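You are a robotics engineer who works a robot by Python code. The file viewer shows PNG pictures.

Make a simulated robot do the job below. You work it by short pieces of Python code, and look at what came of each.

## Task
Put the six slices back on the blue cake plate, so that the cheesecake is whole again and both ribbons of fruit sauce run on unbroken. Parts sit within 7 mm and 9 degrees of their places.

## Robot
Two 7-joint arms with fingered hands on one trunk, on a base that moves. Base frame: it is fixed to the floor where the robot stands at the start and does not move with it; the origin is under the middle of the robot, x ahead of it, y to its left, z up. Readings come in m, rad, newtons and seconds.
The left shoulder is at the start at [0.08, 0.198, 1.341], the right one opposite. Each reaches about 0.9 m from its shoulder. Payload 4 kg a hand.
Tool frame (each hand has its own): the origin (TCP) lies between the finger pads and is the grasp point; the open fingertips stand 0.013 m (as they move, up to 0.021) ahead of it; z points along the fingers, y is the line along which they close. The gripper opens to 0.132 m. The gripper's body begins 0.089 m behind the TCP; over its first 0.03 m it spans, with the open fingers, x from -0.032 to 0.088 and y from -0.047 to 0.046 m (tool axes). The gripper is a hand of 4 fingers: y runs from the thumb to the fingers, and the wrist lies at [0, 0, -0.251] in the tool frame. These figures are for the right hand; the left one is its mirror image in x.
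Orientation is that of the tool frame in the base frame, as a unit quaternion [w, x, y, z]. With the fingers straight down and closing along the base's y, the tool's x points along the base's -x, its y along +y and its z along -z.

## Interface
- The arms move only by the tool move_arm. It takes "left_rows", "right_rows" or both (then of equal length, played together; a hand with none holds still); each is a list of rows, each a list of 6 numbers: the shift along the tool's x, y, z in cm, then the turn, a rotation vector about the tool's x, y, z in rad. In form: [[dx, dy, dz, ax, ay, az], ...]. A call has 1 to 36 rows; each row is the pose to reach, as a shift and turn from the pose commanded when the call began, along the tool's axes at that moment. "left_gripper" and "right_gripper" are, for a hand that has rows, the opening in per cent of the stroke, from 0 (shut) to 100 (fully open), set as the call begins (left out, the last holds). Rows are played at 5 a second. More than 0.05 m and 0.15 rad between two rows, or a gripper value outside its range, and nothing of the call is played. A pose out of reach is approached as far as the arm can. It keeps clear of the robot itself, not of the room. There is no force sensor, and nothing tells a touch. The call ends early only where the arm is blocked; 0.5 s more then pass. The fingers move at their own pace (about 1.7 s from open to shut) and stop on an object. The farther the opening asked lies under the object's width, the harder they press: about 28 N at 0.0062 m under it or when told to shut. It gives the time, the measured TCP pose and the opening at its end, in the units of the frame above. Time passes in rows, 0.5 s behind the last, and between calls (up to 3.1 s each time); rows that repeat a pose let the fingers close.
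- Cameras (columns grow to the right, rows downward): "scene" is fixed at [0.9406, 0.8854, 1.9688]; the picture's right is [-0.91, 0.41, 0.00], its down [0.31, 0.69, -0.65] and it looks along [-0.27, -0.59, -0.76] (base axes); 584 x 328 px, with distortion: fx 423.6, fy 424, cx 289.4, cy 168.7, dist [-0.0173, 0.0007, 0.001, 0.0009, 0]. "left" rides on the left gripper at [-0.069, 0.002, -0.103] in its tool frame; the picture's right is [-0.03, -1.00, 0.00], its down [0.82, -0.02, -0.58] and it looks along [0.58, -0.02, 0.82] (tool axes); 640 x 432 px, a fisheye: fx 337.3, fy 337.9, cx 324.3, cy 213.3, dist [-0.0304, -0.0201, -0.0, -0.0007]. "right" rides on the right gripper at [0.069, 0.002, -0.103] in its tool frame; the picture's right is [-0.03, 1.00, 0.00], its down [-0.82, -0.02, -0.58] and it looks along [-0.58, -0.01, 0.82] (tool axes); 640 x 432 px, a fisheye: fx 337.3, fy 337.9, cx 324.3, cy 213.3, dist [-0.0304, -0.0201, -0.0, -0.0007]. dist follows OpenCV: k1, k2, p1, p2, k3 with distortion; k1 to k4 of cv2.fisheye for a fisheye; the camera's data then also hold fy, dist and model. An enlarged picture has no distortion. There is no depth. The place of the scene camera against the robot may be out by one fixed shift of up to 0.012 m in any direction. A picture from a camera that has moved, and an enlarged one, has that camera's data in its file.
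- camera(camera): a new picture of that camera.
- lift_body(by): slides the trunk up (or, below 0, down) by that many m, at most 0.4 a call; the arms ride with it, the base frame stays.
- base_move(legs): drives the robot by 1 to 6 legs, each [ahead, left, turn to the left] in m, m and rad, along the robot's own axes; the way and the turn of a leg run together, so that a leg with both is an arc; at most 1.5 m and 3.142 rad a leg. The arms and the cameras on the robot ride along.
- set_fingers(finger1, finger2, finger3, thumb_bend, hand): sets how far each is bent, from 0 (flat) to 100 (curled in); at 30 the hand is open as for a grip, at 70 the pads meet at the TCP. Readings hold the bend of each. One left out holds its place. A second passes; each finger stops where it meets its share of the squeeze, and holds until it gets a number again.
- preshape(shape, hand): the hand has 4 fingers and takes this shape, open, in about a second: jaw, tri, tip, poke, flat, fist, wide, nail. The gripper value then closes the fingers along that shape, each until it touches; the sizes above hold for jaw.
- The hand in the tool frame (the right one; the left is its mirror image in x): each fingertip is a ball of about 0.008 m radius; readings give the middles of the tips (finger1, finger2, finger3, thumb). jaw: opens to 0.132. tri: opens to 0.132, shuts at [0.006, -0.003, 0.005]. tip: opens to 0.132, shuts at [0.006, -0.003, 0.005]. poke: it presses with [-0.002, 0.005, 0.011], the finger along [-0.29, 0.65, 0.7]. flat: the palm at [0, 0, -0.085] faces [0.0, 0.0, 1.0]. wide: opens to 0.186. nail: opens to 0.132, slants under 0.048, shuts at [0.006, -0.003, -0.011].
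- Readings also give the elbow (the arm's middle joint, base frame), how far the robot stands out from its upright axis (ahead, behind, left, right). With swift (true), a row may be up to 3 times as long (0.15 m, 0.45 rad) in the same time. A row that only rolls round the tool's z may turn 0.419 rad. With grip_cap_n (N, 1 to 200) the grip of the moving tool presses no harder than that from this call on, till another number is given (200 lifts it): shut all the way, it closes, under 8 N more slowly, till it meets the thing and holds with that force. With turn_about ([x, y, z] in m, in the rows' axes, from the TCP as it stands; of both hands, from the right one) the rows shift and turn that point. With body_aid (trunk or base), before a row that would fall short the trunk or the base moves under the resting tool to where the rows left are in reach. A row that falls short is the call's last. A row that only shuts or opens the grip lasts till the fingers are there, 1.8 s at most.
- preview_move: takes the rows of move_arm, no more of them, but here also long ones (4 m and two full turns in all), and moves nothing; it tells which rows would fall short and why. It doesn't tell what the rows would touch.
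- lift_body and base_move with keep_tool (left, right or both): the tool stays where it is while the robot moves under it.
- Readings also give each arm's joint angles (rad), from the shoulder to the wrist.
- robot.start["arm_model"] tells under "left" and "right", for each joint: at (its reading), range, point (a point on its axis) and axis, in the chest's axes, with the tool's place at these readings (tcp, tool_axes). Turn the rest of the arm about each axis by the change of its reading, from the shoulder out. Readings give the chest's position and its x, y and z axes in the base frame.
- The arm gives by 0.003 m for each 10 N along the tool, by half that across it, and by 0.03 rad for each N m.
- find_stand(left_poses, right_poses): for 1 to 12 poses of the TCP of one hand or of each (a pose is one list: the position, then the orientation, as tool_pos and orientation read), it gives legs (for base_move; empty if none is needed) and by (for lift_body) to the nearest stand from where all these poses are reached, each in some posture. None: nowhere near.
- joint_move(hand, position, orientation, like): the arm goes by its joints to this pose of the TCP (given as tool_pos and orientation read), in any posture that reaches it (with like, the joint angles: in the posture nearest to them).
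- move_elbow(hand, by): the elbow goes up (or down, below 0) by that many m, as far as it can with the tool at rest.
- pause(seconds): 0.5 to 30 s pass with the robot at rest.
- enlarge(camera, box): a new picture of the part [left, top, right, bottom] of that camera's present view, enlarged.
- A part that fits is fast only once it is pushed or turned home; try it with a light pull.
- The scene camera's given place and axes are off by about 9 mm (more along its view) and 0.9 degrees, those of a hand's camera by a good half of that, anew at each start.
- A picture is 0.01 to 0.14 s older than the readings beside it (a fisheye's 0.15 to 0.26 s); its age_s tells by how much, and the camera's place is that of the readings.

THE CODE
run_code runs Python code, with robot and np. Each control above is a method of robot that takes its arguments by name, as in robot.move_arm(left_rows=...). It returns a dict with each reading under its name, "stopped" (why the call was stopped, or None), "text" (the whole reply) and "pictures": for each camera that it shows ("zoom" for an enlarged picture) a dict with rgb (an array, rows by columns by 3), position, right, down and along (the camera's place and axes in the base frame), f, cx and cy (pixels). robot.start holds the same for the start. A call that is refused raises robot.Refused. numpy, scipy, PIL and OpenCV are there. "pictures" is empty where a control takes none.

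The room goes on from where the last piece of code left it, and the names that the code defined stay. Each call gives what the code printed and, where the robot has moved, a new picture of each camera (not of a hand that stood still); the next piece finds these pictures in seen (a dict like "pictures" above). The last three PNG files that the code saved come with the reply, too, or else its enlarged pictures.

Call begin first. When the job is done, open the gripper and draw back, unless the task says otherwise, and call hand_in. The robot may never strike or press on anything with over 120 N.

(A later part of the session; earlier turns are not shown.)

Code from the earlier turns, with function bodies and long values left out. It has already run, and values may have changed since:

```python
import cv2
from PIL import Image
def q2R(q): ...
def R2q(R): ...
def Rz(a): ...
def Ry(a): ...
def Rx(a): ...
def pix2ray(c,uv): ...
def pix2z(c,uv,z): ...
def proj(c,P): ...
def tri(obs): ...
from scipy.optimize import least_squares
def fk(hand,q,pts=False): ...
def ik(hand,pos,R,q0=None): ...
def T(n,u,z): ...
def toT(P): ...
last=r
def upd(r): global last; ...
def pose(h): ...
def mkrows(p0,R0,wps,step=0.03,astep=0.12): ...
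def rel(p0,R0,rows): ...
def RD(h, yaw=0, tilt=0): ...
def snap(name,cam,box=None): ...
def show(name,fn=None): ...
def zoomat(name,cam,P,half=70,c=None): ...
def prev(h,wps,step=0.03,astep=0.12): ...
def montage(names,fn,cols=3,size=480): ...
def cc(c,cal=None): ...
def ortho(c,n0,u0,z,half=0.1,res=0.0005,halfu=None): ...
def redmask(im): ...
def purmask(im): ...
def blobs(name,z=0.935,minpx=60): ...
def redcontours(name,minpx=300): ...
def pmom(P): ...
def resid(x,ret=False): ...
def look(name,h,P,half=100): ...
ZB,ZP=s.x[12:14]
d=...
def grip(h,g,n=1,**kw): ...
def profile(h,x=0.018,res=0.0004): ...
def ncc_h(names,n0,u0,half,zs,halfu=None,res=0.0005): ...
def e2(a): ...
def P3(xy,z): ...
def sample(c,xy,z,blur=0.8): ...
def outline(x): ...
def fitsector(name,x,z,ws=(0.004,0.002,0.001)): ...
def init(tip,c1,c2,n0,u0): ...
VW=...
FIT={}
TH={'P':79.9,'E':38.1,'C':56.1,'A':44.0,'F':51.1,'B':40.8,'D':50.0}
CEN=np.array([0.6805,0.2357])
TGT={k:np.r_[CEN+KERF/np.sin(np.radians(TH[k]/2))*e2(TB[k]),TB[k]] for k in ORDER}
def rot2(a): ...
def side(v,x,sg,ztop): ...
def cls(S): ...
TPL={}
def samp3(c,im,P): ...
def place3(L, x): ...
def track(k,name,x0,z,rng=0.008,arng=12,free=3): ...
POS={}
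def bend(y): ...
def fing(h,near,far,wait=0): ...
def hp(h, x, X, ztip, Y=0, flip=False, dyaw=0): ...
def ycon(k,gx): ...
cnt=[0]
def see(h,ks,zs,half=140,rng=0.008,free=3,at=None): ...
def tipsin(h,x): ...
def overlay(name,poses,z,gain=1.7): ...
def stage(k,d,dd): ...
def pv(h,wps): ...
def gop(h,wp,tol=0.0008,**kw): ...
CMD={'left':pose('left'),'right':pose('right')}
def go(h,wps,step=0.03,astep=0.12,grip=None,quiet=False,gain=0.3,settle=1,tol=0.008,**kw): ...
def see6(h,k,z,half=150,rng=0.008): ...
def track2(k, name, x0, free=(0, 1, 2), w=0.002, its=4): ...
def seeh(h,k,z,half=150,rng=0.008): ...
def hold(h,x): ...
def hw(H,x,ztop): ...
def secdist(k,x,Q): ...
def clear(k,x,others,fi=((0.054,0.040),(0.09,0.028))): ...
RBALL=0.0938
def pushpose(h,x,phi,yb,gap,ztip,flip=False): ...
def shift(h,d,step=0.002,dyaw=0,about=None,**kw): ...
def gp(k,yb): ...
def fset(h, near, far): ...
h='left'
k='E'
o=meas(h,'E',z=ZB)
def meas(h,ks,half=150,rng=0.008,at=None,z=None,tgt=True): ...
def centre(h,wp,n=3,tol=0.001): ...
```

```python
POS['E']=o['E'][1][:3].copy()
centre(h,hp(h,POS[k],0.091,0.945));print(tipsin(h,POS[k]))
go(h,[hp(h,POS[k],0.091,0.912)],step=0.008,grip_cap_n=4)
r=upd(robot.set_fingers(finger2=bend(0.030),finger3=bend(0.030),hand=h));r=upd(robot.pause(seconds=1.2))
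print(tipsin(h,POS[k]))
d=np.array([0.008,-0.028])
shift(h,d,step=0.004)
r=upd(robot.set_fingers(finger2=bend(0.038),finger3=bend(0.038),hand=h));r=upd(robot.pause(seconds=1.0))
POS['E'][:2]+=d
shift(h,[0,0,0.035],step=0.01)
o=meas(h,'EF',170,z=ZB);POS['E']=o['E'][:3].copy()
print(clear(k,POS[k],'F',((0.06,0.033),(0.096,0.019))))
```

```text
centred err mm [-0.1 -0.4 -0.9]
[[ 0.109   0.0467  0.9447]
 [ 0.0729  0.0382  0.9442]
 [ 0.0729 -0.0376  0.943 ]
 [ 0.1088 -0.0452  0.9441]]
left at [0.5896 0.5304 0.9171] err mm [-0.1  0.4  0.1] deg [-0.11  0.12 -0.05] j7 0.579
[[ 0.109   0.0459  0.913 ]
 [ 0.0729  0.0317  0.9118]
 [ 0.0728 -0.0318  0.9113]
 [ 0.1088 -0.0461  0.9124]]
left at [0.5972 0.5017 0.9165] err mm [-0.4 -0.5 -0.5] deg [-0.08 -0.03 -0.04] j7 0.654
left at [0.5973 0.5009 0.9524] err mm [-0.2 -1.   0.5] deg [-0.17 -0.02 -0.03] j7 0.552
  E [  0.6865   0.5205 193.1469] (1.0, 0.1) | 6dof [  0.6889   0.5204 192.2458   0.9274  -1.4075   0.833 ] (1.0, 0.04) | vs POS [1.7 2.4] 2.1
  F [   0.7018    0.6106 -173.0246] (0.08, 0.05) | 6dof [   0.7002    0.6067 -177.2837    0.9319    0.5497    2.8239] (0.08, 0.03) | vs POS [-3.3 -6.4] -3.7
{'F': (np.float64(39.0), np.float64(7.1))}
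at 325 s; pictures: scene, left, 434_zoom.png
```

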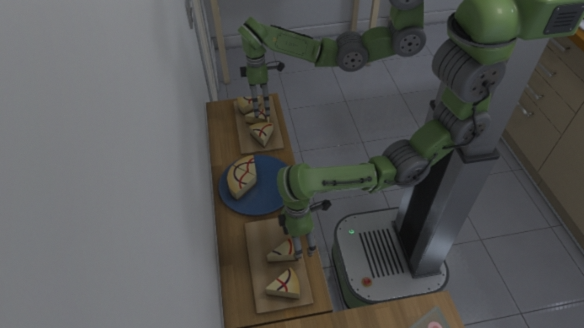

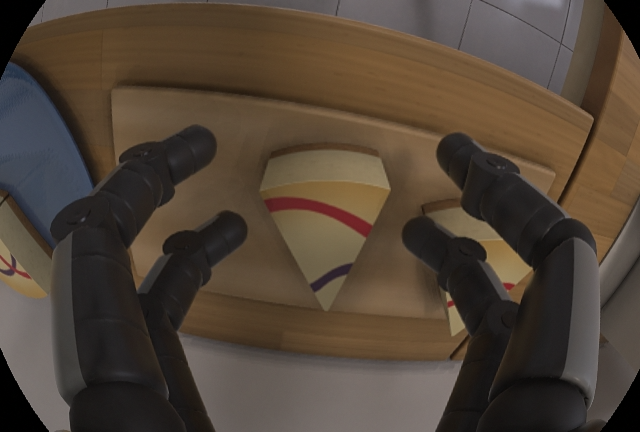

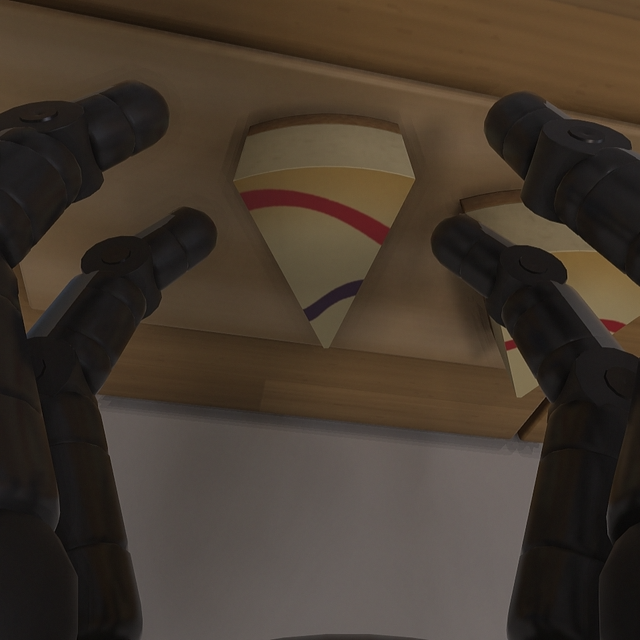

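```python
def track3(k,name,x0,free=range(6),w=0.0015,its=4,R=0.0873):
    c=cc(name);t=TPL[k];im=cv2.GaussianBlur(c['rgb'].astype(np.float32),(0,0),0.7)
    x=np.array(list(x0)+[0,0,0,0,0,0,1.][len(x0):],float);free=list(free)
    OP,ON,_=outline([0,0,0,FIT[k,VW[k][0]][3],FIT[k,VW[k][0]][4]])
    PT=np.vstack([t['pts'],OP]);NR=np.vstack([t['nrm'],ON]);col=np.r_[t['col'],np.full(len(OP),2)]
    ts=np.linspace(-w,w,33)
    for it in range(its):
        Q=PT[:,None]+NR[:,None]*ts[None,:,None]
        S,ok=samp3(c,im,place3(Q.reshape(-1,2)*[1,x[6]],x));S=S.reshape(len(Q),len(ts),3);ok=ok.reshape(len(Q),-1).all(1)
        r,p,yi=cls(S[:,:3].mean(1));_,_,y=cls(S[:,-3:].mean(1));g=S[...,1];lo,hi=g[:,:3].mean(1),g[:,-3:].mean(1)
        rib=np.where(col==0,r,p)&y&(hi>1.6*lo)&(col<2)
        fr=np.clip((hi[:,None]-g)/np.maximum(hi-lo,1)[:,None],0,1).mean(1);off=(fr-0.5)*w*2*33/32
        ref=np.median(hi[rib&ok]) if (rib&ok).any() else 100
        D=np.linalg.norm(np.log(S+5)-np.log(S[:,:3].mean(1,keepdims=True)+5),axis=2);mx=D.max(1)
        j=(D>0.5*mx[:,None]).argmax(1);j=np.clip(j,1,32);ii=np.arange(len(j))
        fo=ts[j-1]+(ts[1]-ts[0])*np.clip((0.5*mx-D[ii,j-1])/(D[ii,j]-D[ii,j-1]+1e-9),0,1)
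        outl=(col==2)&yi&(lo>0.55*ref)&(mx>0.15)&(j>4)&(j<30)
        off=np.where(col==2,fo,off);ok&=rib|outl
        if ok.sum()<10: return x,(int(ok.sum()),None)
        W=place3((PT+NR*off[:,None])*[1,x[6]],x)[ok]; d=W-c['position']
        def f(y_):
            xx=x.copy();xx[free]=y_; O=place3(np.array([[0,0],[1.,0],[0,1.]]),xx); ex,ey=O[1]-O[0],O[2]-O[0];nz=np.cross(ex,ey)
            H_=c['position']+d*(((O[0]-c['position'])@nz)/(d@nz))[:,None]-O[0]
            return 1000*np.sum((np.c_[H_@ex,H_@ey/xx[6]]-PT[ok])*NR[ok],1)
        s=least_squares(f,x[free],loss='cauchy',f_scale=0.2,x_scale=np.array([.001,.001,1,.001,1,1,.01])[free]);x[free]=s.x
    return x,(round(float(ok[col<2].mean()),2),round(float(ok[col==2].mean()),2),round(float(np.median(np.abs(s.fun))),2))
def meas(h,ks,half=150,rng=0.008,at=None,z=None,sq=False):
    cnt[0]+=1;nm=f'v{cnt[0]}';z=z or ZP
    m=POS[ks[0]][:2]+0.035*e2(POS[ks[0]][2]) if at is None else at
    look(nm,h,T(m[0],m[1],z),half);out={}
    for k in ks:
        x,q=track(k,nm+'z',POS[k],z,rng)
        if sq: x,q=track2(k,nm+'z',x[:4],(0,1,2,6))
        x6,q6=track3(k,nm+'z',x,(0,1,2,3,6) if sq else range(4),0.002)
        x6,q6=track3(k,nm+'z',x6,range(7 if sq else 6),0.0012);out[k]=x6
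        t=TGT[k] if np.linalg.norm(x6[:2]-CEN)<0.08 else POS[k]
        print(' ',k,x6.round(4),q6,'| vs','TGT' if t is TGT[k] else 'POS',((x6[:2]-t[:2])*1000).round(1),round((x6[2]-t[2]+180)%360-180,1))
    return out
o=meas(h,'E',z=ZB);POS['E']=o['E'][:3].copy()
yb=0.019;gx,Xo=gp('E',yb);print(gx,Xo)
fset(h,yb,ycon('E',gx+0.005)+0.003)
centre(h,hp(h,POS[k],gx+0.018+0.005,0.945))
o=meas(h,'E',z=ZB);POS['E']=o['E'][:3].copy();print(tipsin(h,POS[k]))
```

```text
E [  0.6889   0.5209 192.533    0.9271  -1.1662  -0.0164   1.    ] (1.0, 0.87, 0.07) | vs POS [0.  0.5] 0.3
0.05585553875515619 0.09185553875515619
tips y [ 0.019   0.0337 -0.0321 -0.0199] waited 0
centred err mm [-0.3 -0.5  0.4]
  E [  0.6887   0.521  192.4657   0.9281  -1.4839   0.1271   1.    ] (0.97, 0.71, 0.05) | vs POS [-0.2  0.1] -0.1
[[ 0.0971  0.0198  0.9447]
 [ 0.0609  0.0344  0.9436]
 [ 0.0609 -0.0314  0.945 ]
 [ 0.0968 -0.0191  0.9441]]
at 331 s; pictures: scene, left, 438_zoom.png, 447_zoom.png
```

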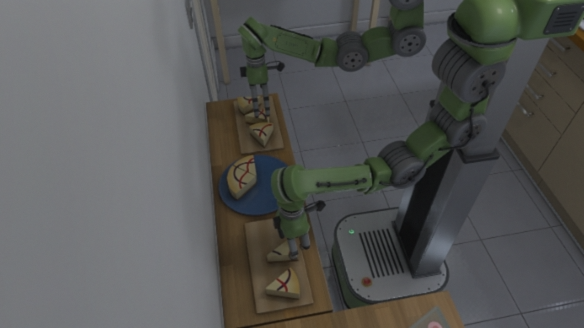

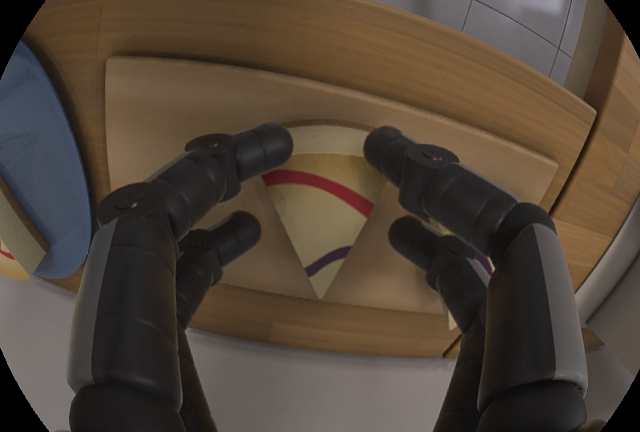

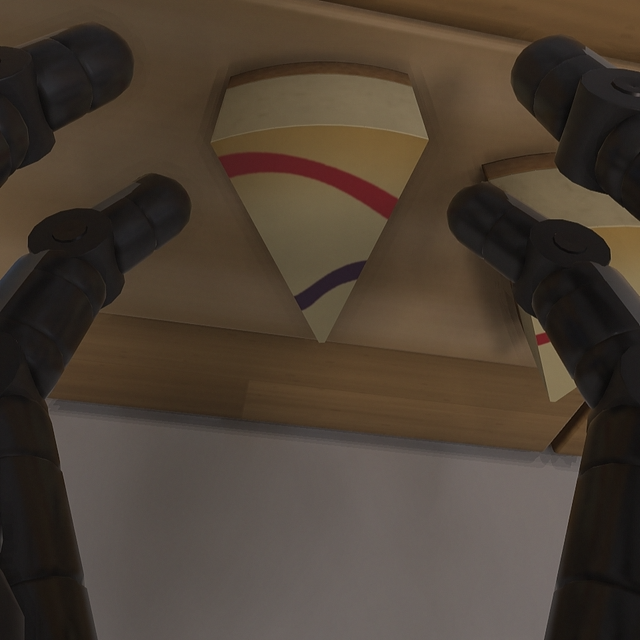

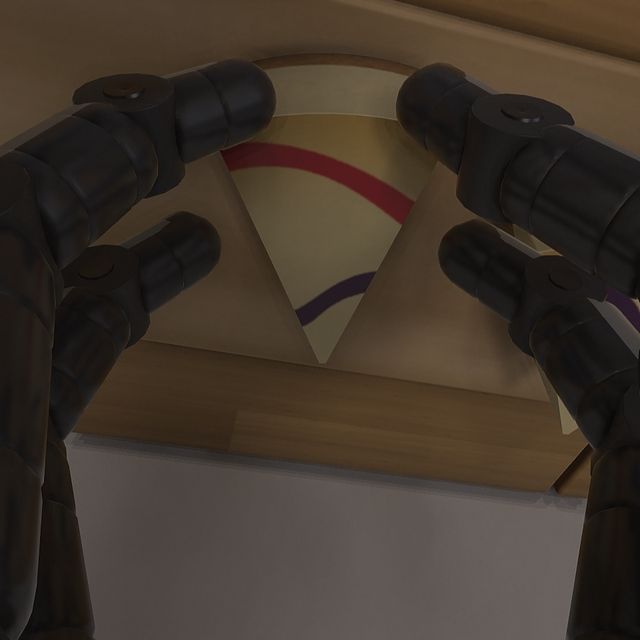

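```python
def grasp(h,k,yb,flip=False,zt=0.915,g0=0.005):
    gx,Xo=gp(k,yb);X=gx+0.018
    go(h,[hp(h,POS[k],X+g0,zt,flip=flip)],step=0.008,grip_cap_n=8)
    go(h,[hp(h,POS[k],X-0.002,zt,flip=flip)],step=0.003)
    inner=('finger1','thumb_bend') if flip else ('finger2','finger3');outer=('finger2','finger3') if flip else ('finger1','thumb_bend')
    upd(robot.set_fingers(hand=h,**{f:bend(ycon(k,gx)-0.008) for f in inner}));upd(robot.pause(seconds=1.0))
    upd(robot.set_fingers(hand=h,**{f:bend(max(0.0085,yb-0.015)) for f in outer}));upd(robot.pause(seconds=0.8))
    o=meas(h,k,z=ZB,sq=True);POS[k]=o[k][:3].copy();print(tipsin(h,POS[k]));z0=o[k][3];p0=pose(h)[0]
    shift(h,[0,0,0.012],step=0.004)
    o=meas(h,k,z=ZB+0.012,sq=True);POS[k]=o[k][:3].copy();print(tipsin(h,POS[k]))
    print('slice rose',round(o[k][3]-z0,4),'hand rose',round(pose(h)[0][2]-p0[2],4))
    x=o[k].copy();x[3]=ZB+x[3]-z0
    return hold(h,x)
H=grasp(h,'E',0.019)
SE=stage('E',0.044,20)
print(SE,clear('E',SE,'P',((0.056,0.033),(0.092,0.022))),toT(hw(H,SE,ZP)[0]))
```

```text
left at [0.6109 0.5041 0.9179] err mm [-0.8  0.1 -2.1] deg [ 0.34 -0.01  0.12] j7 0.698
left at [0.617  0.506  0.9198] err mm [-1.5  0.5 -0.2] deg [ 0.34 -0.01  0.12] j7 0.702
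  E [  0.6887   0.5221 192.8875   0.931    0.8747   1.1214   0.9047] (1.0, 0.74, 0.04) | vs POS [0.  1.1] 0.4
[[ 0.0914  0.0138  0.9141]
 [ 0.0555  0.026   0.9142]
 [ 0.0553 -0.0235  0.9141]
 [ 0.0907 -0.0101  0.9145]]
left at [0.6162 0.5058 0.9329] err mm [-1.9  0.1  1. ] deg [ 0.24 -0.    0.08] j7 0.663
  E [  0.6894   0.5221 192.7861   0.9431   1.8837   1.2796   0.905 ] (1.0, 0.74, 0.04) | vs POS [0.6 0. ] -0.1
[[ 0.0929  0.0139  0.9271]
 [ 0.057   0.026   0.9272]
 [ 0.0568 -0.0235  0.9271]
 [ 0.0929 -0.0106  0.9271]]
slice rose 0.0122 hand rose 0.013
[ 0.69003329  0.2816114  59.55      ] {'P': (np.float64(29.7), np.float64(6.0))} [0.72823951 0.34594752 0.9188528 ]
at 339 s; pictures: scene, left, 457_zoom.png, 461_zoom.png
```

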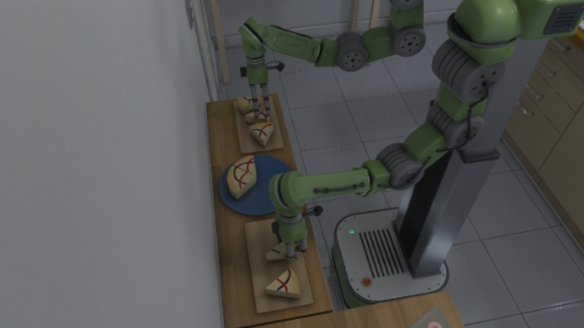

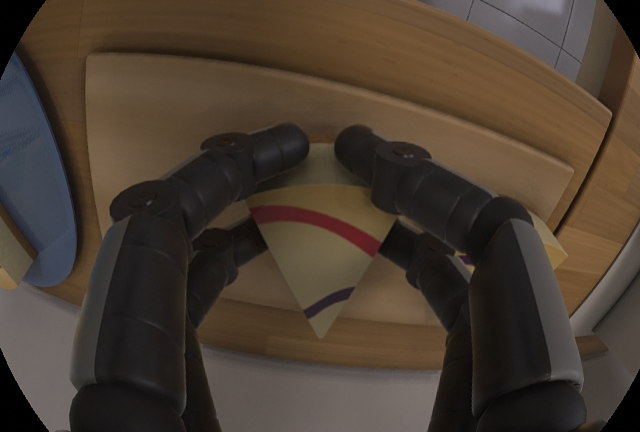

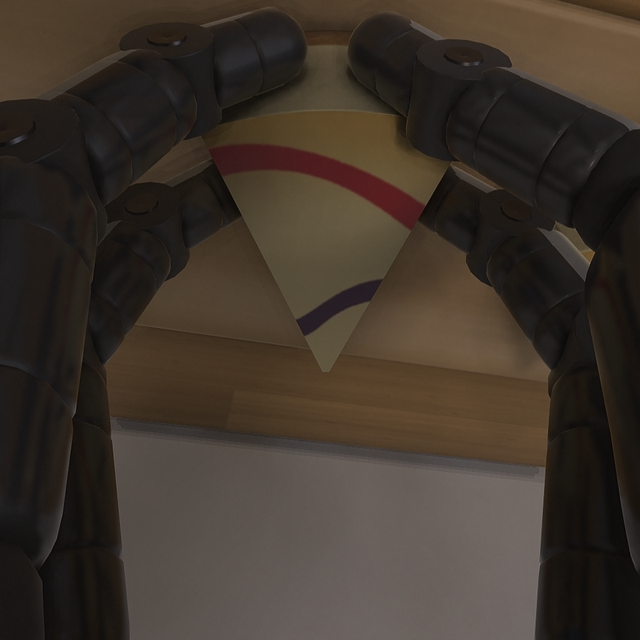

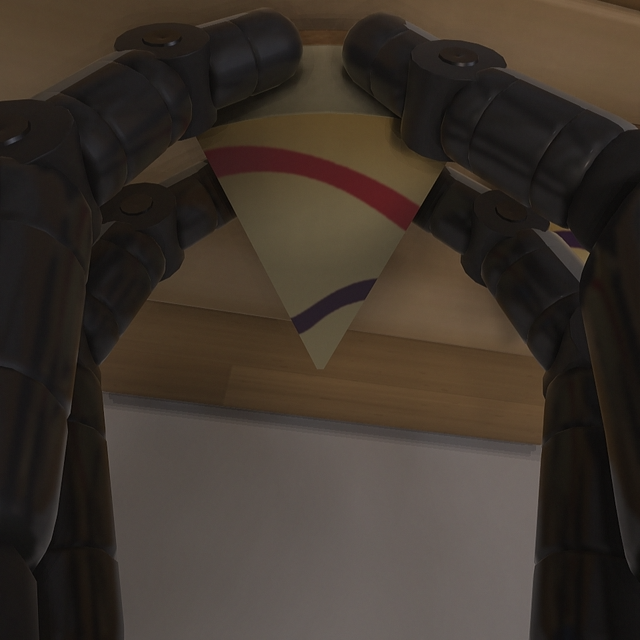

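```python
def carry(h,k,H,path,others,fi,zc=0.952):
    path=[np.array(a,float) for a in path];prevx=POS[k].copy();prevx[2]=path[0][2]+(prevx[2]-path[0][2]+180)%360-180
    worst={}
    for a,b in zip([prevx]+path[:-1],path):
        for t in np.linspace(0.1,1,10):
            for o_,v in clear(k,a+(b-a)*t,others,fi).items(): worst[o_]=min(worst.get(o_,999),float(min(v)))
    print('least clearance mm',worst)
    assert min(worst.values())>1.5
    go(h,[hw(H,prevx,zc)]+[hw(H,a,zc) for a in path]+[hw(H,path[-1],0.940)],step=0.02,astep=0.1)
    POS[k]=path[-1].copy()
    o=meas(h,k,z=0.94,sq=True);print(tipsin(h,o[k][:3]));return o[k]
def setdown(h,k,H,S,yin,yout,flip=False,z=0.9305):
    go(h,[hw(H,S,0.937),hw(H,S,z)],step=0.003,settle=2)
    near,far=(yin,yout) if flip else (yout,yin)
    fing(h,near,far,1.2)
    p,R=CMD[h];back=T(*e2(S[2]),0)*0.003
    go(h,[(p+back,R),(p+back+[0,0,0.035],R)],step=0.005)
    POS[k]=S.copy()
    o=meas(h,k,z=ZP+0.002,sq=True);POS[k]=o[k][:3].copy();return o
x=carry(h,'E',H,[[0.685,0.46,190],[0.67,0.37,150],[0.665,0.30,90],SE],'PDF',((0.056,0.026),(0.092,0.014)))
H=hold(h,np.r_[x[:3],pose(h)[0][2]-H['p'][2]])
print('height check',x[3],pose(h)[0][2]-H['p'][2])
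assert abs(x[3]-0.94)<0.004 and abs(x[4])<5
o=setdown(h,'E',H,SE,0.032,0.021)
```

```text
least clearance mm {'P': 7.7, 'D': 47.7, 'F': 16.0}
left at [0.7284 0.3455 0.9313] err mm [ 0.2 -0.4  0.7] deg [-0.05 -0.25 -0.23] j7 -1.089
  E [ 0.6898  0.2823 59.5477  0.9427  3.1505  0.8179  0.8998] (0.9, 0.77, 0.05) | vs TGT [ 7.8 43.9] -0.0
[[ 0.0921  0.0129  0.9254]
 [ 0.0564  0.0229  0.9249]
 [ 0.0559 -0.0243  0.9255]
 [ 0.092  -0.0116  0.9254]]
height check 0.9426607517817082 0.9406475874907865
left at [0.7276 0.343  0.9214] err mm [-0.9 -1.7  0.3] deg [ 0. -0. -0.] j7 -1.066
tips y [0.0216, 0.0317, -0.0323, -0.0218]
left at [0.7297 0.3465 0.957 ] err mm [-0.1 -0.4  0.8] deg [-0.11 -0.04 -0.  ] j7 -1.134
  E [ 0.6902  0.2788 60.0202  0.9328  3.2265  0.3372  0.9871] (0.93, 0.74, 0.04) | vs TGT [ 8.2 40.5] 0.5
at 353 s; pictures: scene, left, 467_zoom.png, 474_zoom.png
```

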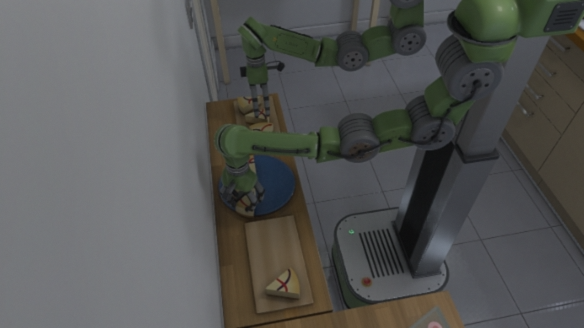

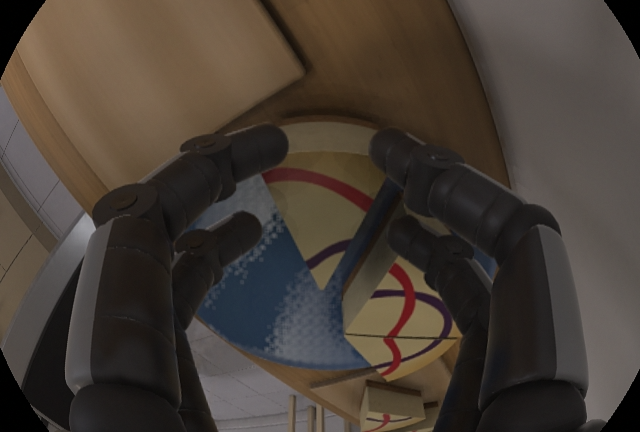

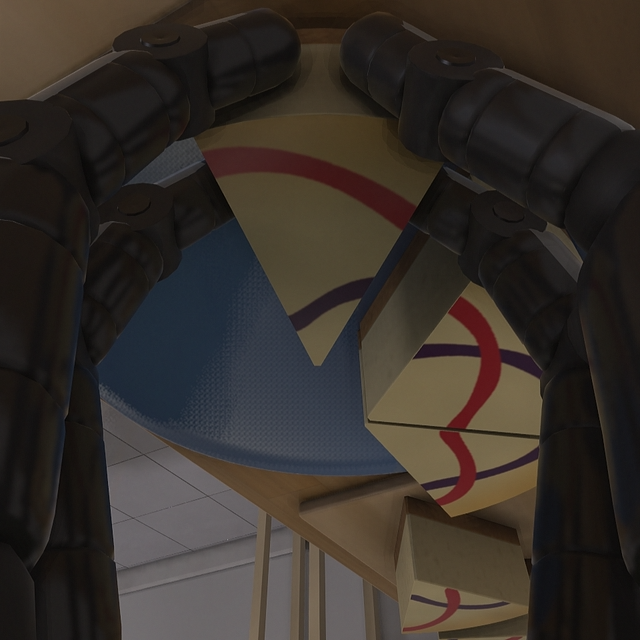

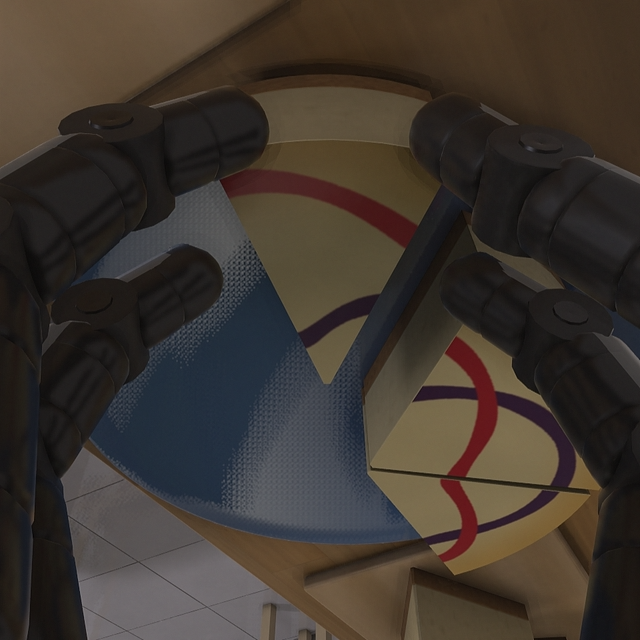

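```python
def push1(h,k,phi,yb,frac=0.75,ynear=0.032,ks=None,zt=0.909):
    fset(h,ynear,yb-0.0005)
    x0=POS[k].copy();t=TGT[k].copy();t[2]=x0[2]+(t[2]-x0[2]+180)%360-180;x1=x0+(t-x0)*frac
    centre(h,pushpose(h,x0,phi,yb,0.007,0.947),tol=0.0015)
    go(h,[pushpose(h,x0,phi,yb,0.007,zt)],step=0.01)
    go(h,[pushpose(h,x0,phi,yb,0.0,zt),pushpose(h,x1,phi,yb,0,zt)],step=0.003,gain=0)
    POS[k]=x1
    o=meas(h,ks or k+'P',140);print(tipsin(h,o[k][:3]));return o
o=push1(h,'E',3,0.019,ks='EPD')
```

```text
tips y [ 0.0338  0.0196 -0.0203 -0.0323] waited 0
centred err mm [ 0.4 -0.1 -1.2]
left at [0.7438 0.3823 0.912 ] err mm [ 0.6 -0.7 -2. ] deg [-0.1  -0.05 -0.05] j7 -1.051
left at [0.734  0.347  0.9142] err mm [-0.5  0.9  0.2] deg [-0.1  -0.05  0.15] j7 -0.993
  E [ 0.6834  0.2473 61.3613  0.9284  0.048  -0.0144  1.    ] (1.0, 0.87, 0.04) | vs TGT [1.4 9. ] 1.8
  P [0.6823 0.2364 0.7621 0.9285 0.2614 0.1321 1.    ] (0.68, 0.51, 0.04) | vs TGT [0.2 0.6] 0.2
  D [  0.6812   0.2374 294.6875   0.9288   0.0258   0.1138   1.    ] (0.75, 0.77, 0.05) | vs TGT [-0.3  3.8] -0.9
[[ 0.1288  0.0377  0.9084]
 [ 0.0934  0.0225  0.9085]
 [ 0.0958 -0.0173  0.9092]
 [ 0.1307 -0.0284  0.9089]]
at 362 s; pictures: scene, left, 485_zoom.png
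```

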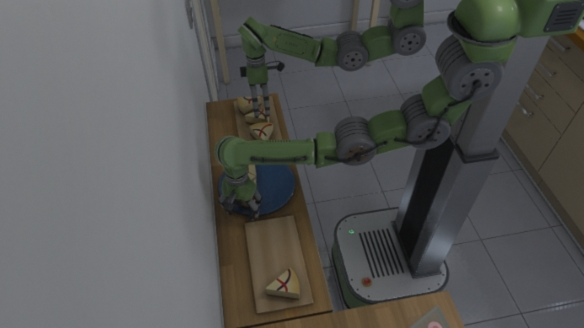

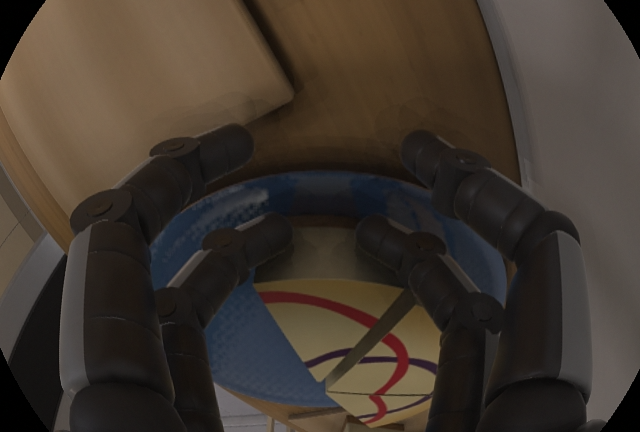

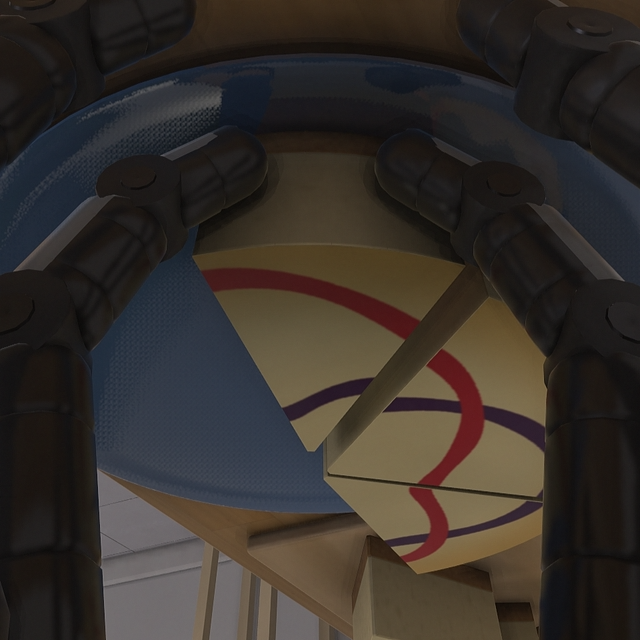

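```python
def push2(h,k,o,ref='P',short=0.0005,ks=None):
    x=o[k][:3];t=TGT[k].copy()
    if ref: t[:2]+=np.clip(o[ref][:2]-TGT[ref][:2],-0.001,0.001)
    t[:2]+=short*e2(t[2]);da=(t[2]-x[2]+180)%360-180
    print('push by',((t[:2]-x[:2])*1000).round(1),round(da,1))
    shift(h,t[:2]-x[:2],dyaw=da,about=x[:2],gain=0)
    POS[k]=TGT[k].copy()
    o=meas(h,ks or k+'P',140);POS[k]=o[k][:3].copy();return o
def retreat(h,k):
    shift(h,0.006*e2(TGT[k][2]),step=0.003,quiet=True);shift(h,[0,0,0.06],step=0.015,quiet=True)
def topview(h,ks,yaw=0,z=1.0,ahead=0.04):
    fset(h,0.074,0.074)
    c=CEN+ahead*e2(yaw)
    go(h,[(T(c[0],c[1],z),RD(h,yaw))])
    cnt[0]+=1;nm=f'v{cnt[0]}';upd(robot.pause(seconds=0.7));snap(nm,h);snap(nm+'z',h,[165,0,485,320]);out={}
    for k in ks:
        x,q=track(k,nm+'z',POS[k],ZP,0.004,6);x,q=track3(k,nm+'z',x,range(4),0.001);out[k]=x;print(k,x[:4].round(4),q)
    zz=np.mean([x[3] for x in out.values()])
    for k in ks:
        x=out[k].copy();x[3]=zz;out[k]=track3(k,nm+'z',x,range(3),0.001)[0]
    P=out['P'];dA=P[2]-TGT['P'][2]
    for k in ks:
        x=out[k];t=P[:2]+rot2(dA)@(TGT[k][:2]-TGT['P'][:2]);tb=TGT[k][2]+dA
        ea=(x[:2]-t)@rot2(tb)*1000;ec=(x[:2]+0.057*e2(x[2])-t-0.057*e2(tb))@rot2(tb)*1000
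        print(k,'apex err (out,ccw) mm',ea.round(1),'centre err',ec.round(1),'deg',round((x[2]-tb+180)%360-180,1))
        POS[k]=np.r_[TGT['P'][:2]+rot2(-dA)@(x[:2]-P[:2]),x[2]-dA]
    Image.fromarray(np.clip(ortho(nm+'z',P[0],P[1],zz,0.11,0.0003)*1.7,0,255).astype(np.uint8)).save('top.png')
    return out
o=push2(h,'E',o,ks='EP')
retreat(h,'E')
o=topview(h,'PDE',yaw=-90)
```

```text
push by [-0.9 -7.9] -1.8
left at [0.7363 0.3371 0.9138] err mm [-0.4  0.6 -0.2] deg [0.06 0.15 0.22] j7 -1.005
  E [ 0.6818  0.2389 60.0708  0.9294  0.026  -0.0154  1.    ] (1.0, 0.87, 0.04) | vs TGT [-0.3  0.5] 0.5
  P [0.6827 0.2353 0.703  0.9295 0.2649 0.0838 1.    ] (0.68, 0.5, 0.04) | vs TGT [ 0.6 -0.4] 0.2
tips y [ 0.0744  0.0741 -0.0742 -0.0745] waited 1
left at [0.6791 0.1968 1.002 ] err mm [-1.4  1.1  2. ] deg [-0.02 -0.16 -0.08] j7 -0.45
P [0.6825 0.2353 0.5076 0.9294] (1.0, 0.68, 0.03)
D [  0.6805   0.2348 294.4768   0.9312] (1.0, 0.88, 0.05)
E [ 0.6793  0.2384 60.0705  0.9389] (0.28, 0.31, 0.05)
P apex err (out,ccw) mm [0. 0.] centre err [0. 0.] deg 0.0
D apex err (out,ccw) mm [-2.3  0.5] centre err [-2.3 -0.3] deg -0.8
E apex err (out,ccw) mm [0.1 0.7] centre err [0.  1.5] deg 0.8
at 372 s; pictures: scene, left, top.png
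```

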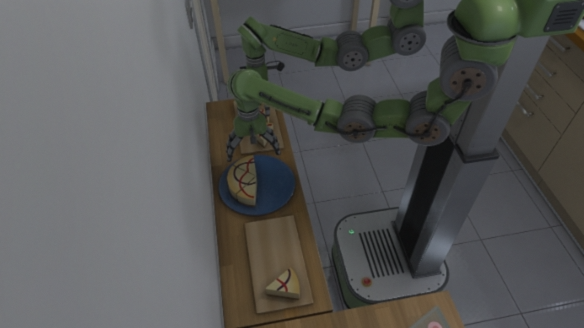

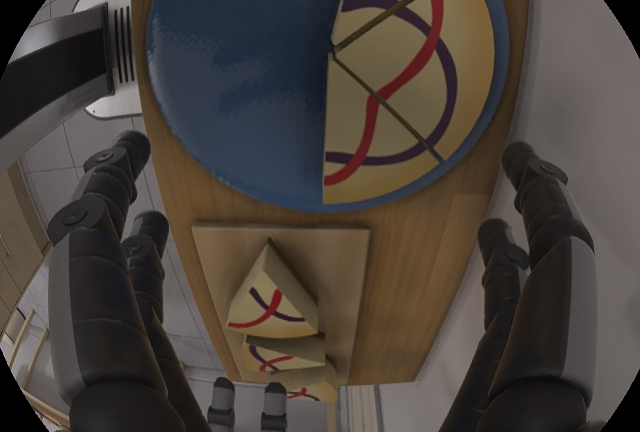

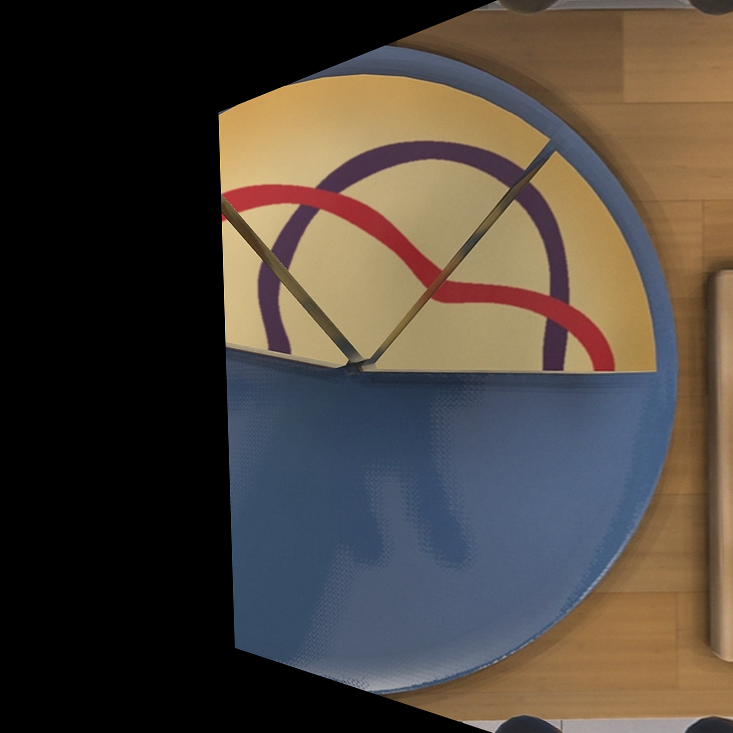

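```python
go('left',[(T(0.62,0.45,1.02),RD('left',-30)),(T(0.60,0.62,1.02),RD('left',0))],grip=50)
def approach(h,k,yb,oth,flip=False,g0=0.005,via=[]):
    gx,Xo=gp(k,yb);yin=ycon(k,gx+g0)+0.003
    print('clear inner',clear(k,POS[k],oth,((gx+g0,yin),)) if oth else '','outer',clear(k,POS[k],oth,((Xo+g0,yb),)) if oth else '')
    fset(h,*((yin,yb) if flip else (yb,yin)))
    go(h,via+[hp(h,POS[k],gx+0.018+g0,0.98,flip=flip)],step=0.025)
    centre(h,hp(h,POS[k],gx+0.018+g0,0.946,flip=flip),tol=0.0015)
    o=meas(h,k,z=ZB)
    assert np.linalg.norm(o[k][:2]-POS[k][:2])<0.005
    POS[k]=o[k][:3].copy();centre(h,hp(h,POS[k],gx+0.018+g0,0.946,flip=flip));print(tipsin(h,POS[k]))
h='right'
approach(h,'C',0.027,'BD',g0=0.004)
```

```text
left at [0.6014 0.6211 1.018 ] err mm [ 1.4  1.1 -2. ] deg [0.   0.   0.05] j7 0.005
clear inner {'B': (np.float64(15.5), np.float64(37.0)), 'D': (np.float64(73.3), np.float64(107.2))} outer {'B': (np.float64(15.5), np.float64(-2.2)), 'D': (np.float64(73.3), np.float64(142.9))}
tips y [ 0.0279  0.0449 -0.0439 -0.0278] waited 2
right at [0.6388 0.0112 0.9843] err mm [ 1.2 -1.6 -0.7] deg [0.09 0.07 0.29] j7 -0.855
centred err mm [-0.2 -0.8  0.9]
  C [  0.6382   0.0877 -90.3905   0.9303  -0.4861  -0.0429   1.    ] (0.97, 0.68, 0.03) | vs POS [ 0.1 -0.9] -0.0
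centred err mm [-0.2  0.5  1.1]
[[ 0.094  -0.028   0.946 ]
 [ 0.0578 -0.0452  0.9466]
 [ 0.0574  0.0436  0.9469]
 [ 0.0929  0.0276  0.9456]]
at 387 s; pictures: scene, right, left, 513_zoom.png
```

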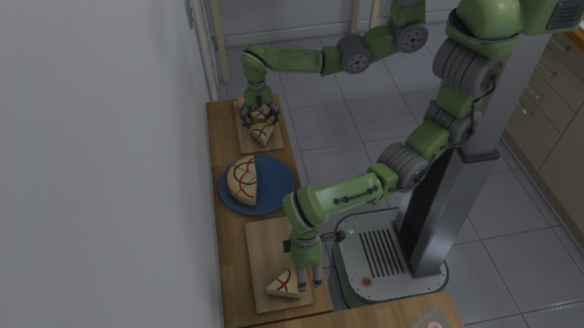

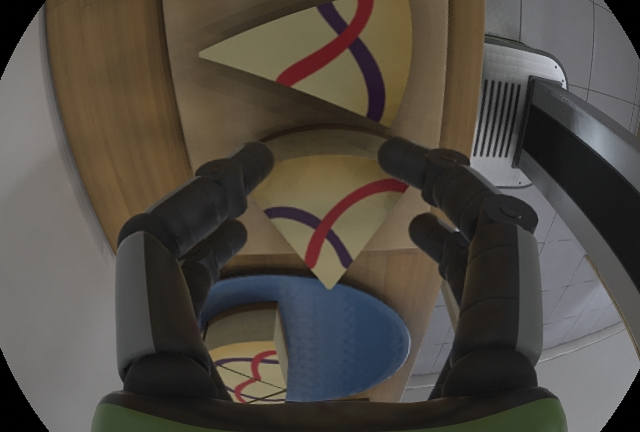

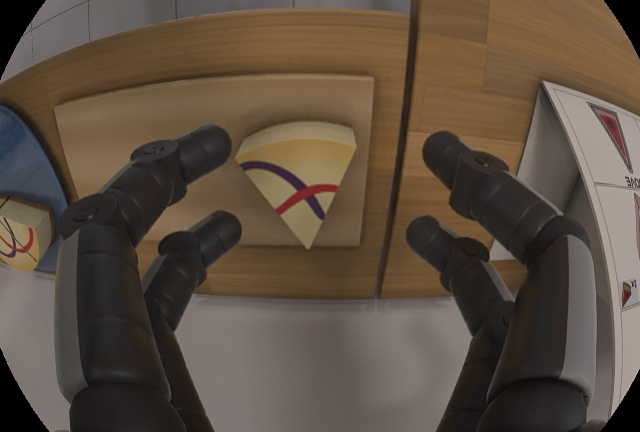

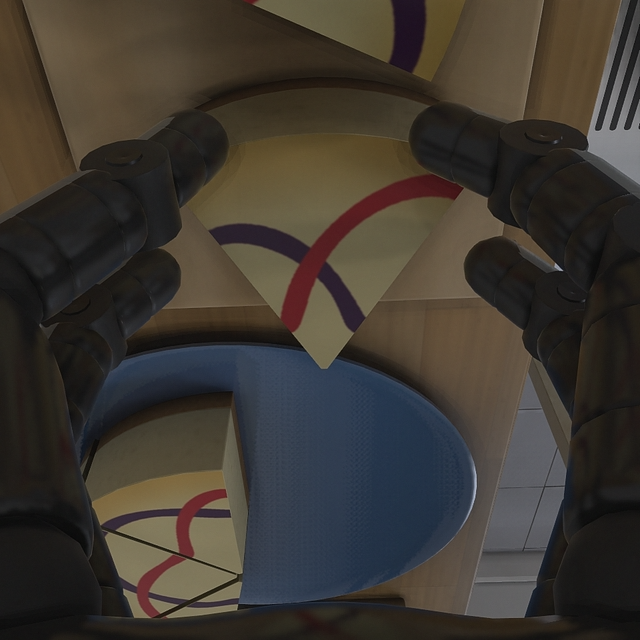

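```python
approach(h,'C',0.036,'BD',g0=0.004)
t=tipsin(h,POS['C']);W=POS['C'][:2]+t[:,:2]@rot2(POS['C'][2]).T
print('ball clearance to B',(secdist('B',POS['B'],W)-0.008).round(4))
assert (secdist('B',POS['B'],W)-0.008).min()>0.003
H=grasp(h,'C',0.036,g0=0.004)
SC=stage('C',0.042,18)
print(SC,clear('C',SC,'PED',((0.050,0.040),(0.086,0.038))),toT(hw(H,SC,ZP)[0]))
```

```text
clear inner {'B': (np.float64(14.6), np.float64(38.5)), 'D': (np.float64(74.0), np.float64(104.9))} outer {'B': (np.float64(14.6), np.float64(4.7)), 'D': (np.float64(74.0), np.float64(140.7))}
tips y [ 0.0352  0.0437 -0.0426 -0.0344] waited 9
right at [0.6384 0.0152 0.9847] err mm [ 0.7  0.1 -0.3] deg [0.02 0.16 0.31] j7 -0.85
centred err mm [-0.1 -0.4  0.3]
  C [  0.6393   0.0876 -90.3989   0.93    -0.4099  -0.0156   1.    ] (1.0, 0.8, 0.03) | vs POS [ 1.1 -0. ] -0.0
centred err mm [-0.8  1.  -0.3]
[[ 0.0895 -0.036   0.9452]
 [ 0.0533 -0.0444  0.9448]
 [ 0.0535  0.0419  0.9459]
 [ 0.0897  0.0336  0.9451]]
ball clearance to B [0.0046 0.0405 0.0617 0.0253]
right at [0.6389 0.014  0.9211] err mm [ 0.1 -1.   1.1] deg [-0.27 -0.21 -0.09] j7 -0.709
right at [0.6386 0.0203 0.9191] err mm [-0.3 -0.8 -0.9] deg [-0.27 -0.21 -0.09] j7 -0.693
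  C [  0.6401   0.0899 -93.0893   0.9279  -0.1174   4.11     0.9643] (1.0, 0.73, 0.06) | vs POS [0.8 2.3] -2.7
[[ 0.0896 -0.0287  0.9131]
 [ 0.0526 -0.0337  0.9138]
 [ 0.051   0.0341  0.9143]
 [ 0.0875  0.0286  0.9136]]
right at [0.6397 0.021  0.9326] err mm [1.  0.2 0.9] deg [-0.19 -0.15 -0.07] j7 -0.717
  C [  0.6408   0.0881 -93.1531   0.9444   2.0881   3.3326   0.9292] (1.0, 0.74, 0.06) | vs POS [ 0.7 -1.8] -0.1
[[ 0.0872 -0.0281  0.9266]
 [ 0.0502 -0.0331  0.9273]
 [ 0.0485  0.0347  0.9278]
 [ 0.085   0.0292  0.9271]]
slice rose 0.0165 hand rose 0.0135
[  0.65601109   0.27228831 106.65      ] {'P': (np.float64(44.7), np.float64(58.8)), 'E': (np.float64(30.4), np.float64(1.3)), 'D': (np.float64(44.1), np.float64(87.8))} [0.63418387 0.33592845 0.91412299]
at 407 s; pictures: scene, right, 535_zoom.png, 547_zoom.png, 551_zoom.png
```

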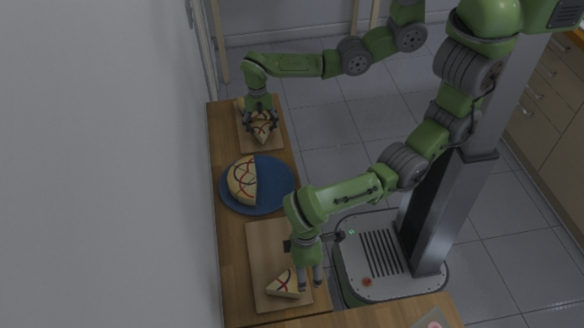

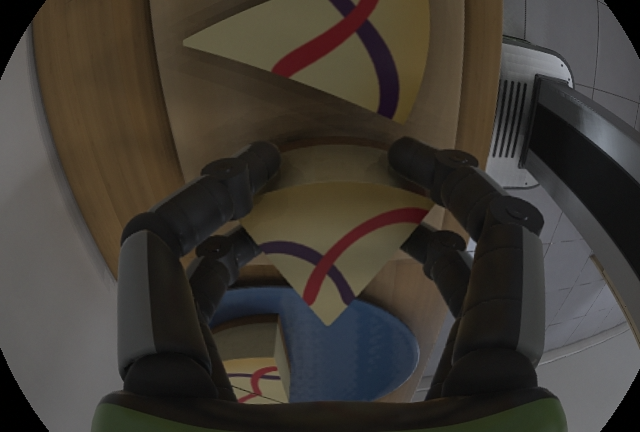

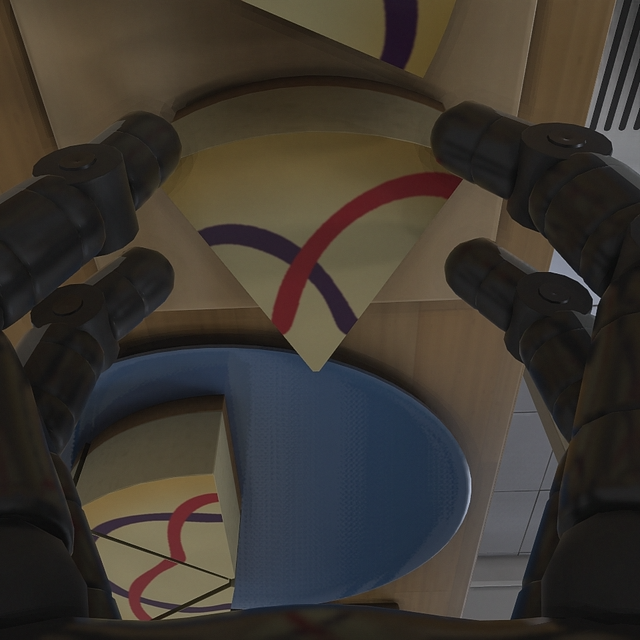

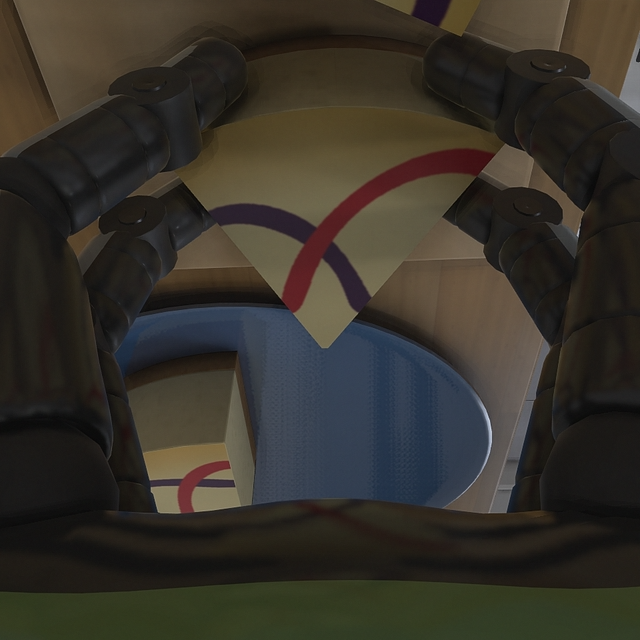

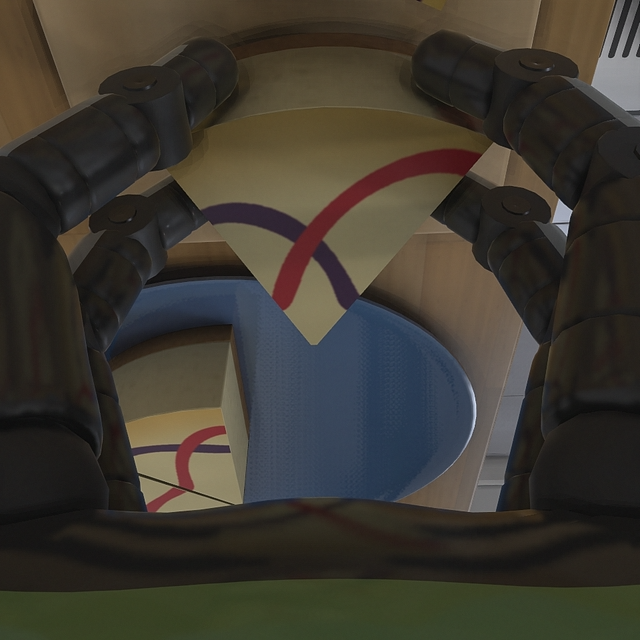

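```python
H=hold(h,np.array([0.6404,0.0892,-92.2,pose(h)[0][2]+0.0105]))
SC=stage('C',0.044,22)
print(SC,clear('C',SC,'PED',((0.051,0.040),(0.088,0.036))))
x=carry(h,'C',H,[[0.63,0.13,255],[0.635,0.20,190],[0.642,0.26,135],SC],'PDEB',((0.051,0.034),(0.088,0.029)))
assert abs(x[3]-0.94)<0.006 and abs(x[4])<6
```

```text
[  0.65240999   0.27210034 106.65      ] {'P': (np.float64(46.9), np.float64(61.9)), 'E': (np.float64(33.9), np.float64(4.4)), 'D': (np.float64(46.1), np.float64(88.7))}
least clearance mm {'P': 42.6, 'D': 41.5, 'E': 8.0, 'B': 11.0}
right at [0.6316 0.3366 0.9298] err mm [ 0.7 -0.3  0.3] deg [-0.04  0.04 -0.08] j7 2.726
  C [  0.6509   0.2752 105.7954   0.9435   4.041    3.2932   0.9107] (1.0, 0.71, 0.06) | vs TGT [-29.   37.5] -0.9
[[ 0.0842 -0.0286  0.9238]
 [ 0.0472 -0.0339  0.9245]
 [ 0.0446  0.0336  0.9246]
 [ 0.0823  0.0266  0.9247]]
at 416 s; pictures: scene, right, 557_zoom.png
```

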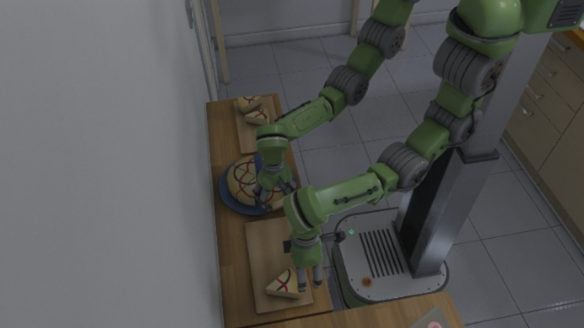

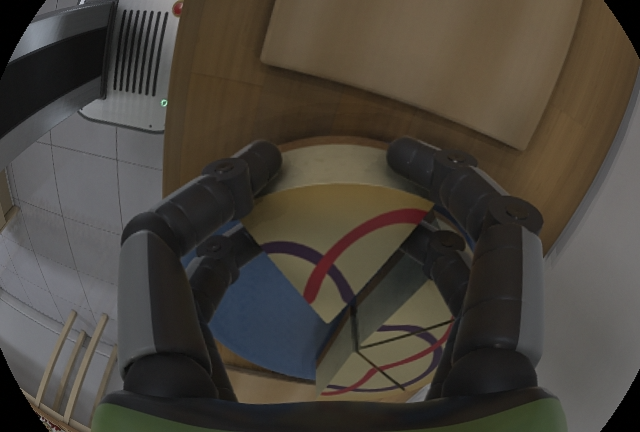

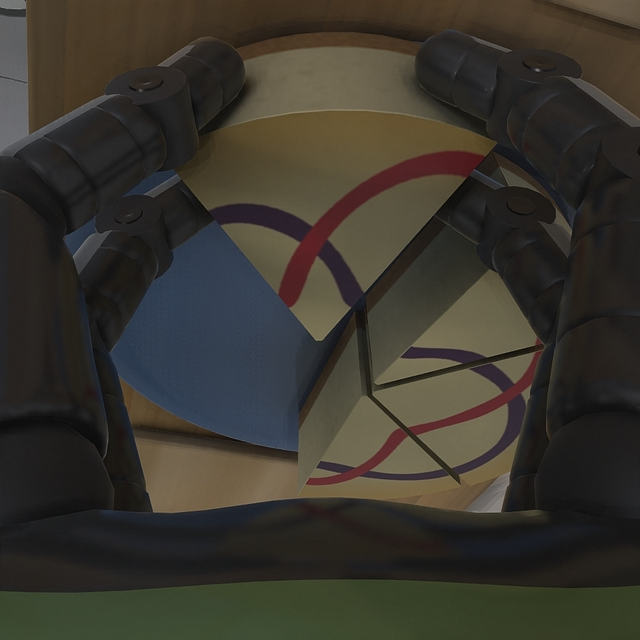

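```python
o=setdown(h,'C',H,SC,0.039,0.035)
assert abs(o['C'][4])<6 and np.linalg.norm(o['C'][:2]-SC[:2])<0.008
o=push1(h,'C',5,0.028,ks='CEP',ynear=0.04)
```

```text
right at [0.6317 0.3376 0.9214] err mm [0.8 0.6 1.4] deg [ 0.29 -0.11 -0.01] j7 2.745
tips y [0.0357, 0.0399, -0.0387, -0.0363]
right at [0.6296 0.3397 0.9563] err mm [-0.7 -0.3  0.9] deg [ 0.04 -0.08  0.08] j7 2.67
  C [  0.6559   0.2721 108.4729   0.9304   1.3323   0.247    1.0144] (0.99, 0.83, 0.03) | vs TGT [-24.   34.4] 1.8
tips y [ 0.0409  0.029  -0.0286 -0.041 ] waited 0
centred err mm [ 0.1 -0.2  0.6]
right at [0.6113 0.3768 0.9133] err mm [ 1.  -0.4 -0.7] deg [ 0.07  0.09 -0.  ] j7 2.777
right at [0.6327 0.3453 0.9137] err mm [-0.7 -0.7 -0.3] deg [ 0.14  0.33 -0.1 ] j7 2.723
  C [  0.6738   0.247  110.1524   0.9298  -0.2349   0.0832   1.    ] (1.0, 0.88, 0.03) | vs TGT [-6.   9.3] 3.5
  E [ 0.6812  0.2426 60.4686  0.9299  0.0242 -0.1073  1.    ] (0.41, 0.46, 0.06) | vs TGT [-0.8  4.2] 0.9
  P [ 0.6833  0.2375  0.5497  0.9289  0.1081 -0.3588  1.    ] (0.52, 0.39, 0.04) | vs TGT [1.2 1.8] -0.0
[[ 0.1251 -0.0354  0.907 ]
 [ 0.0893 -0.0247  0.9075]
 [ 0.0876  0.0329  0.9089]
 [ 0.1237  0.0465  0.909 ]]
at 431 s; pictures: scene, right, 565_zoom.png, 574_zoom.png
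```

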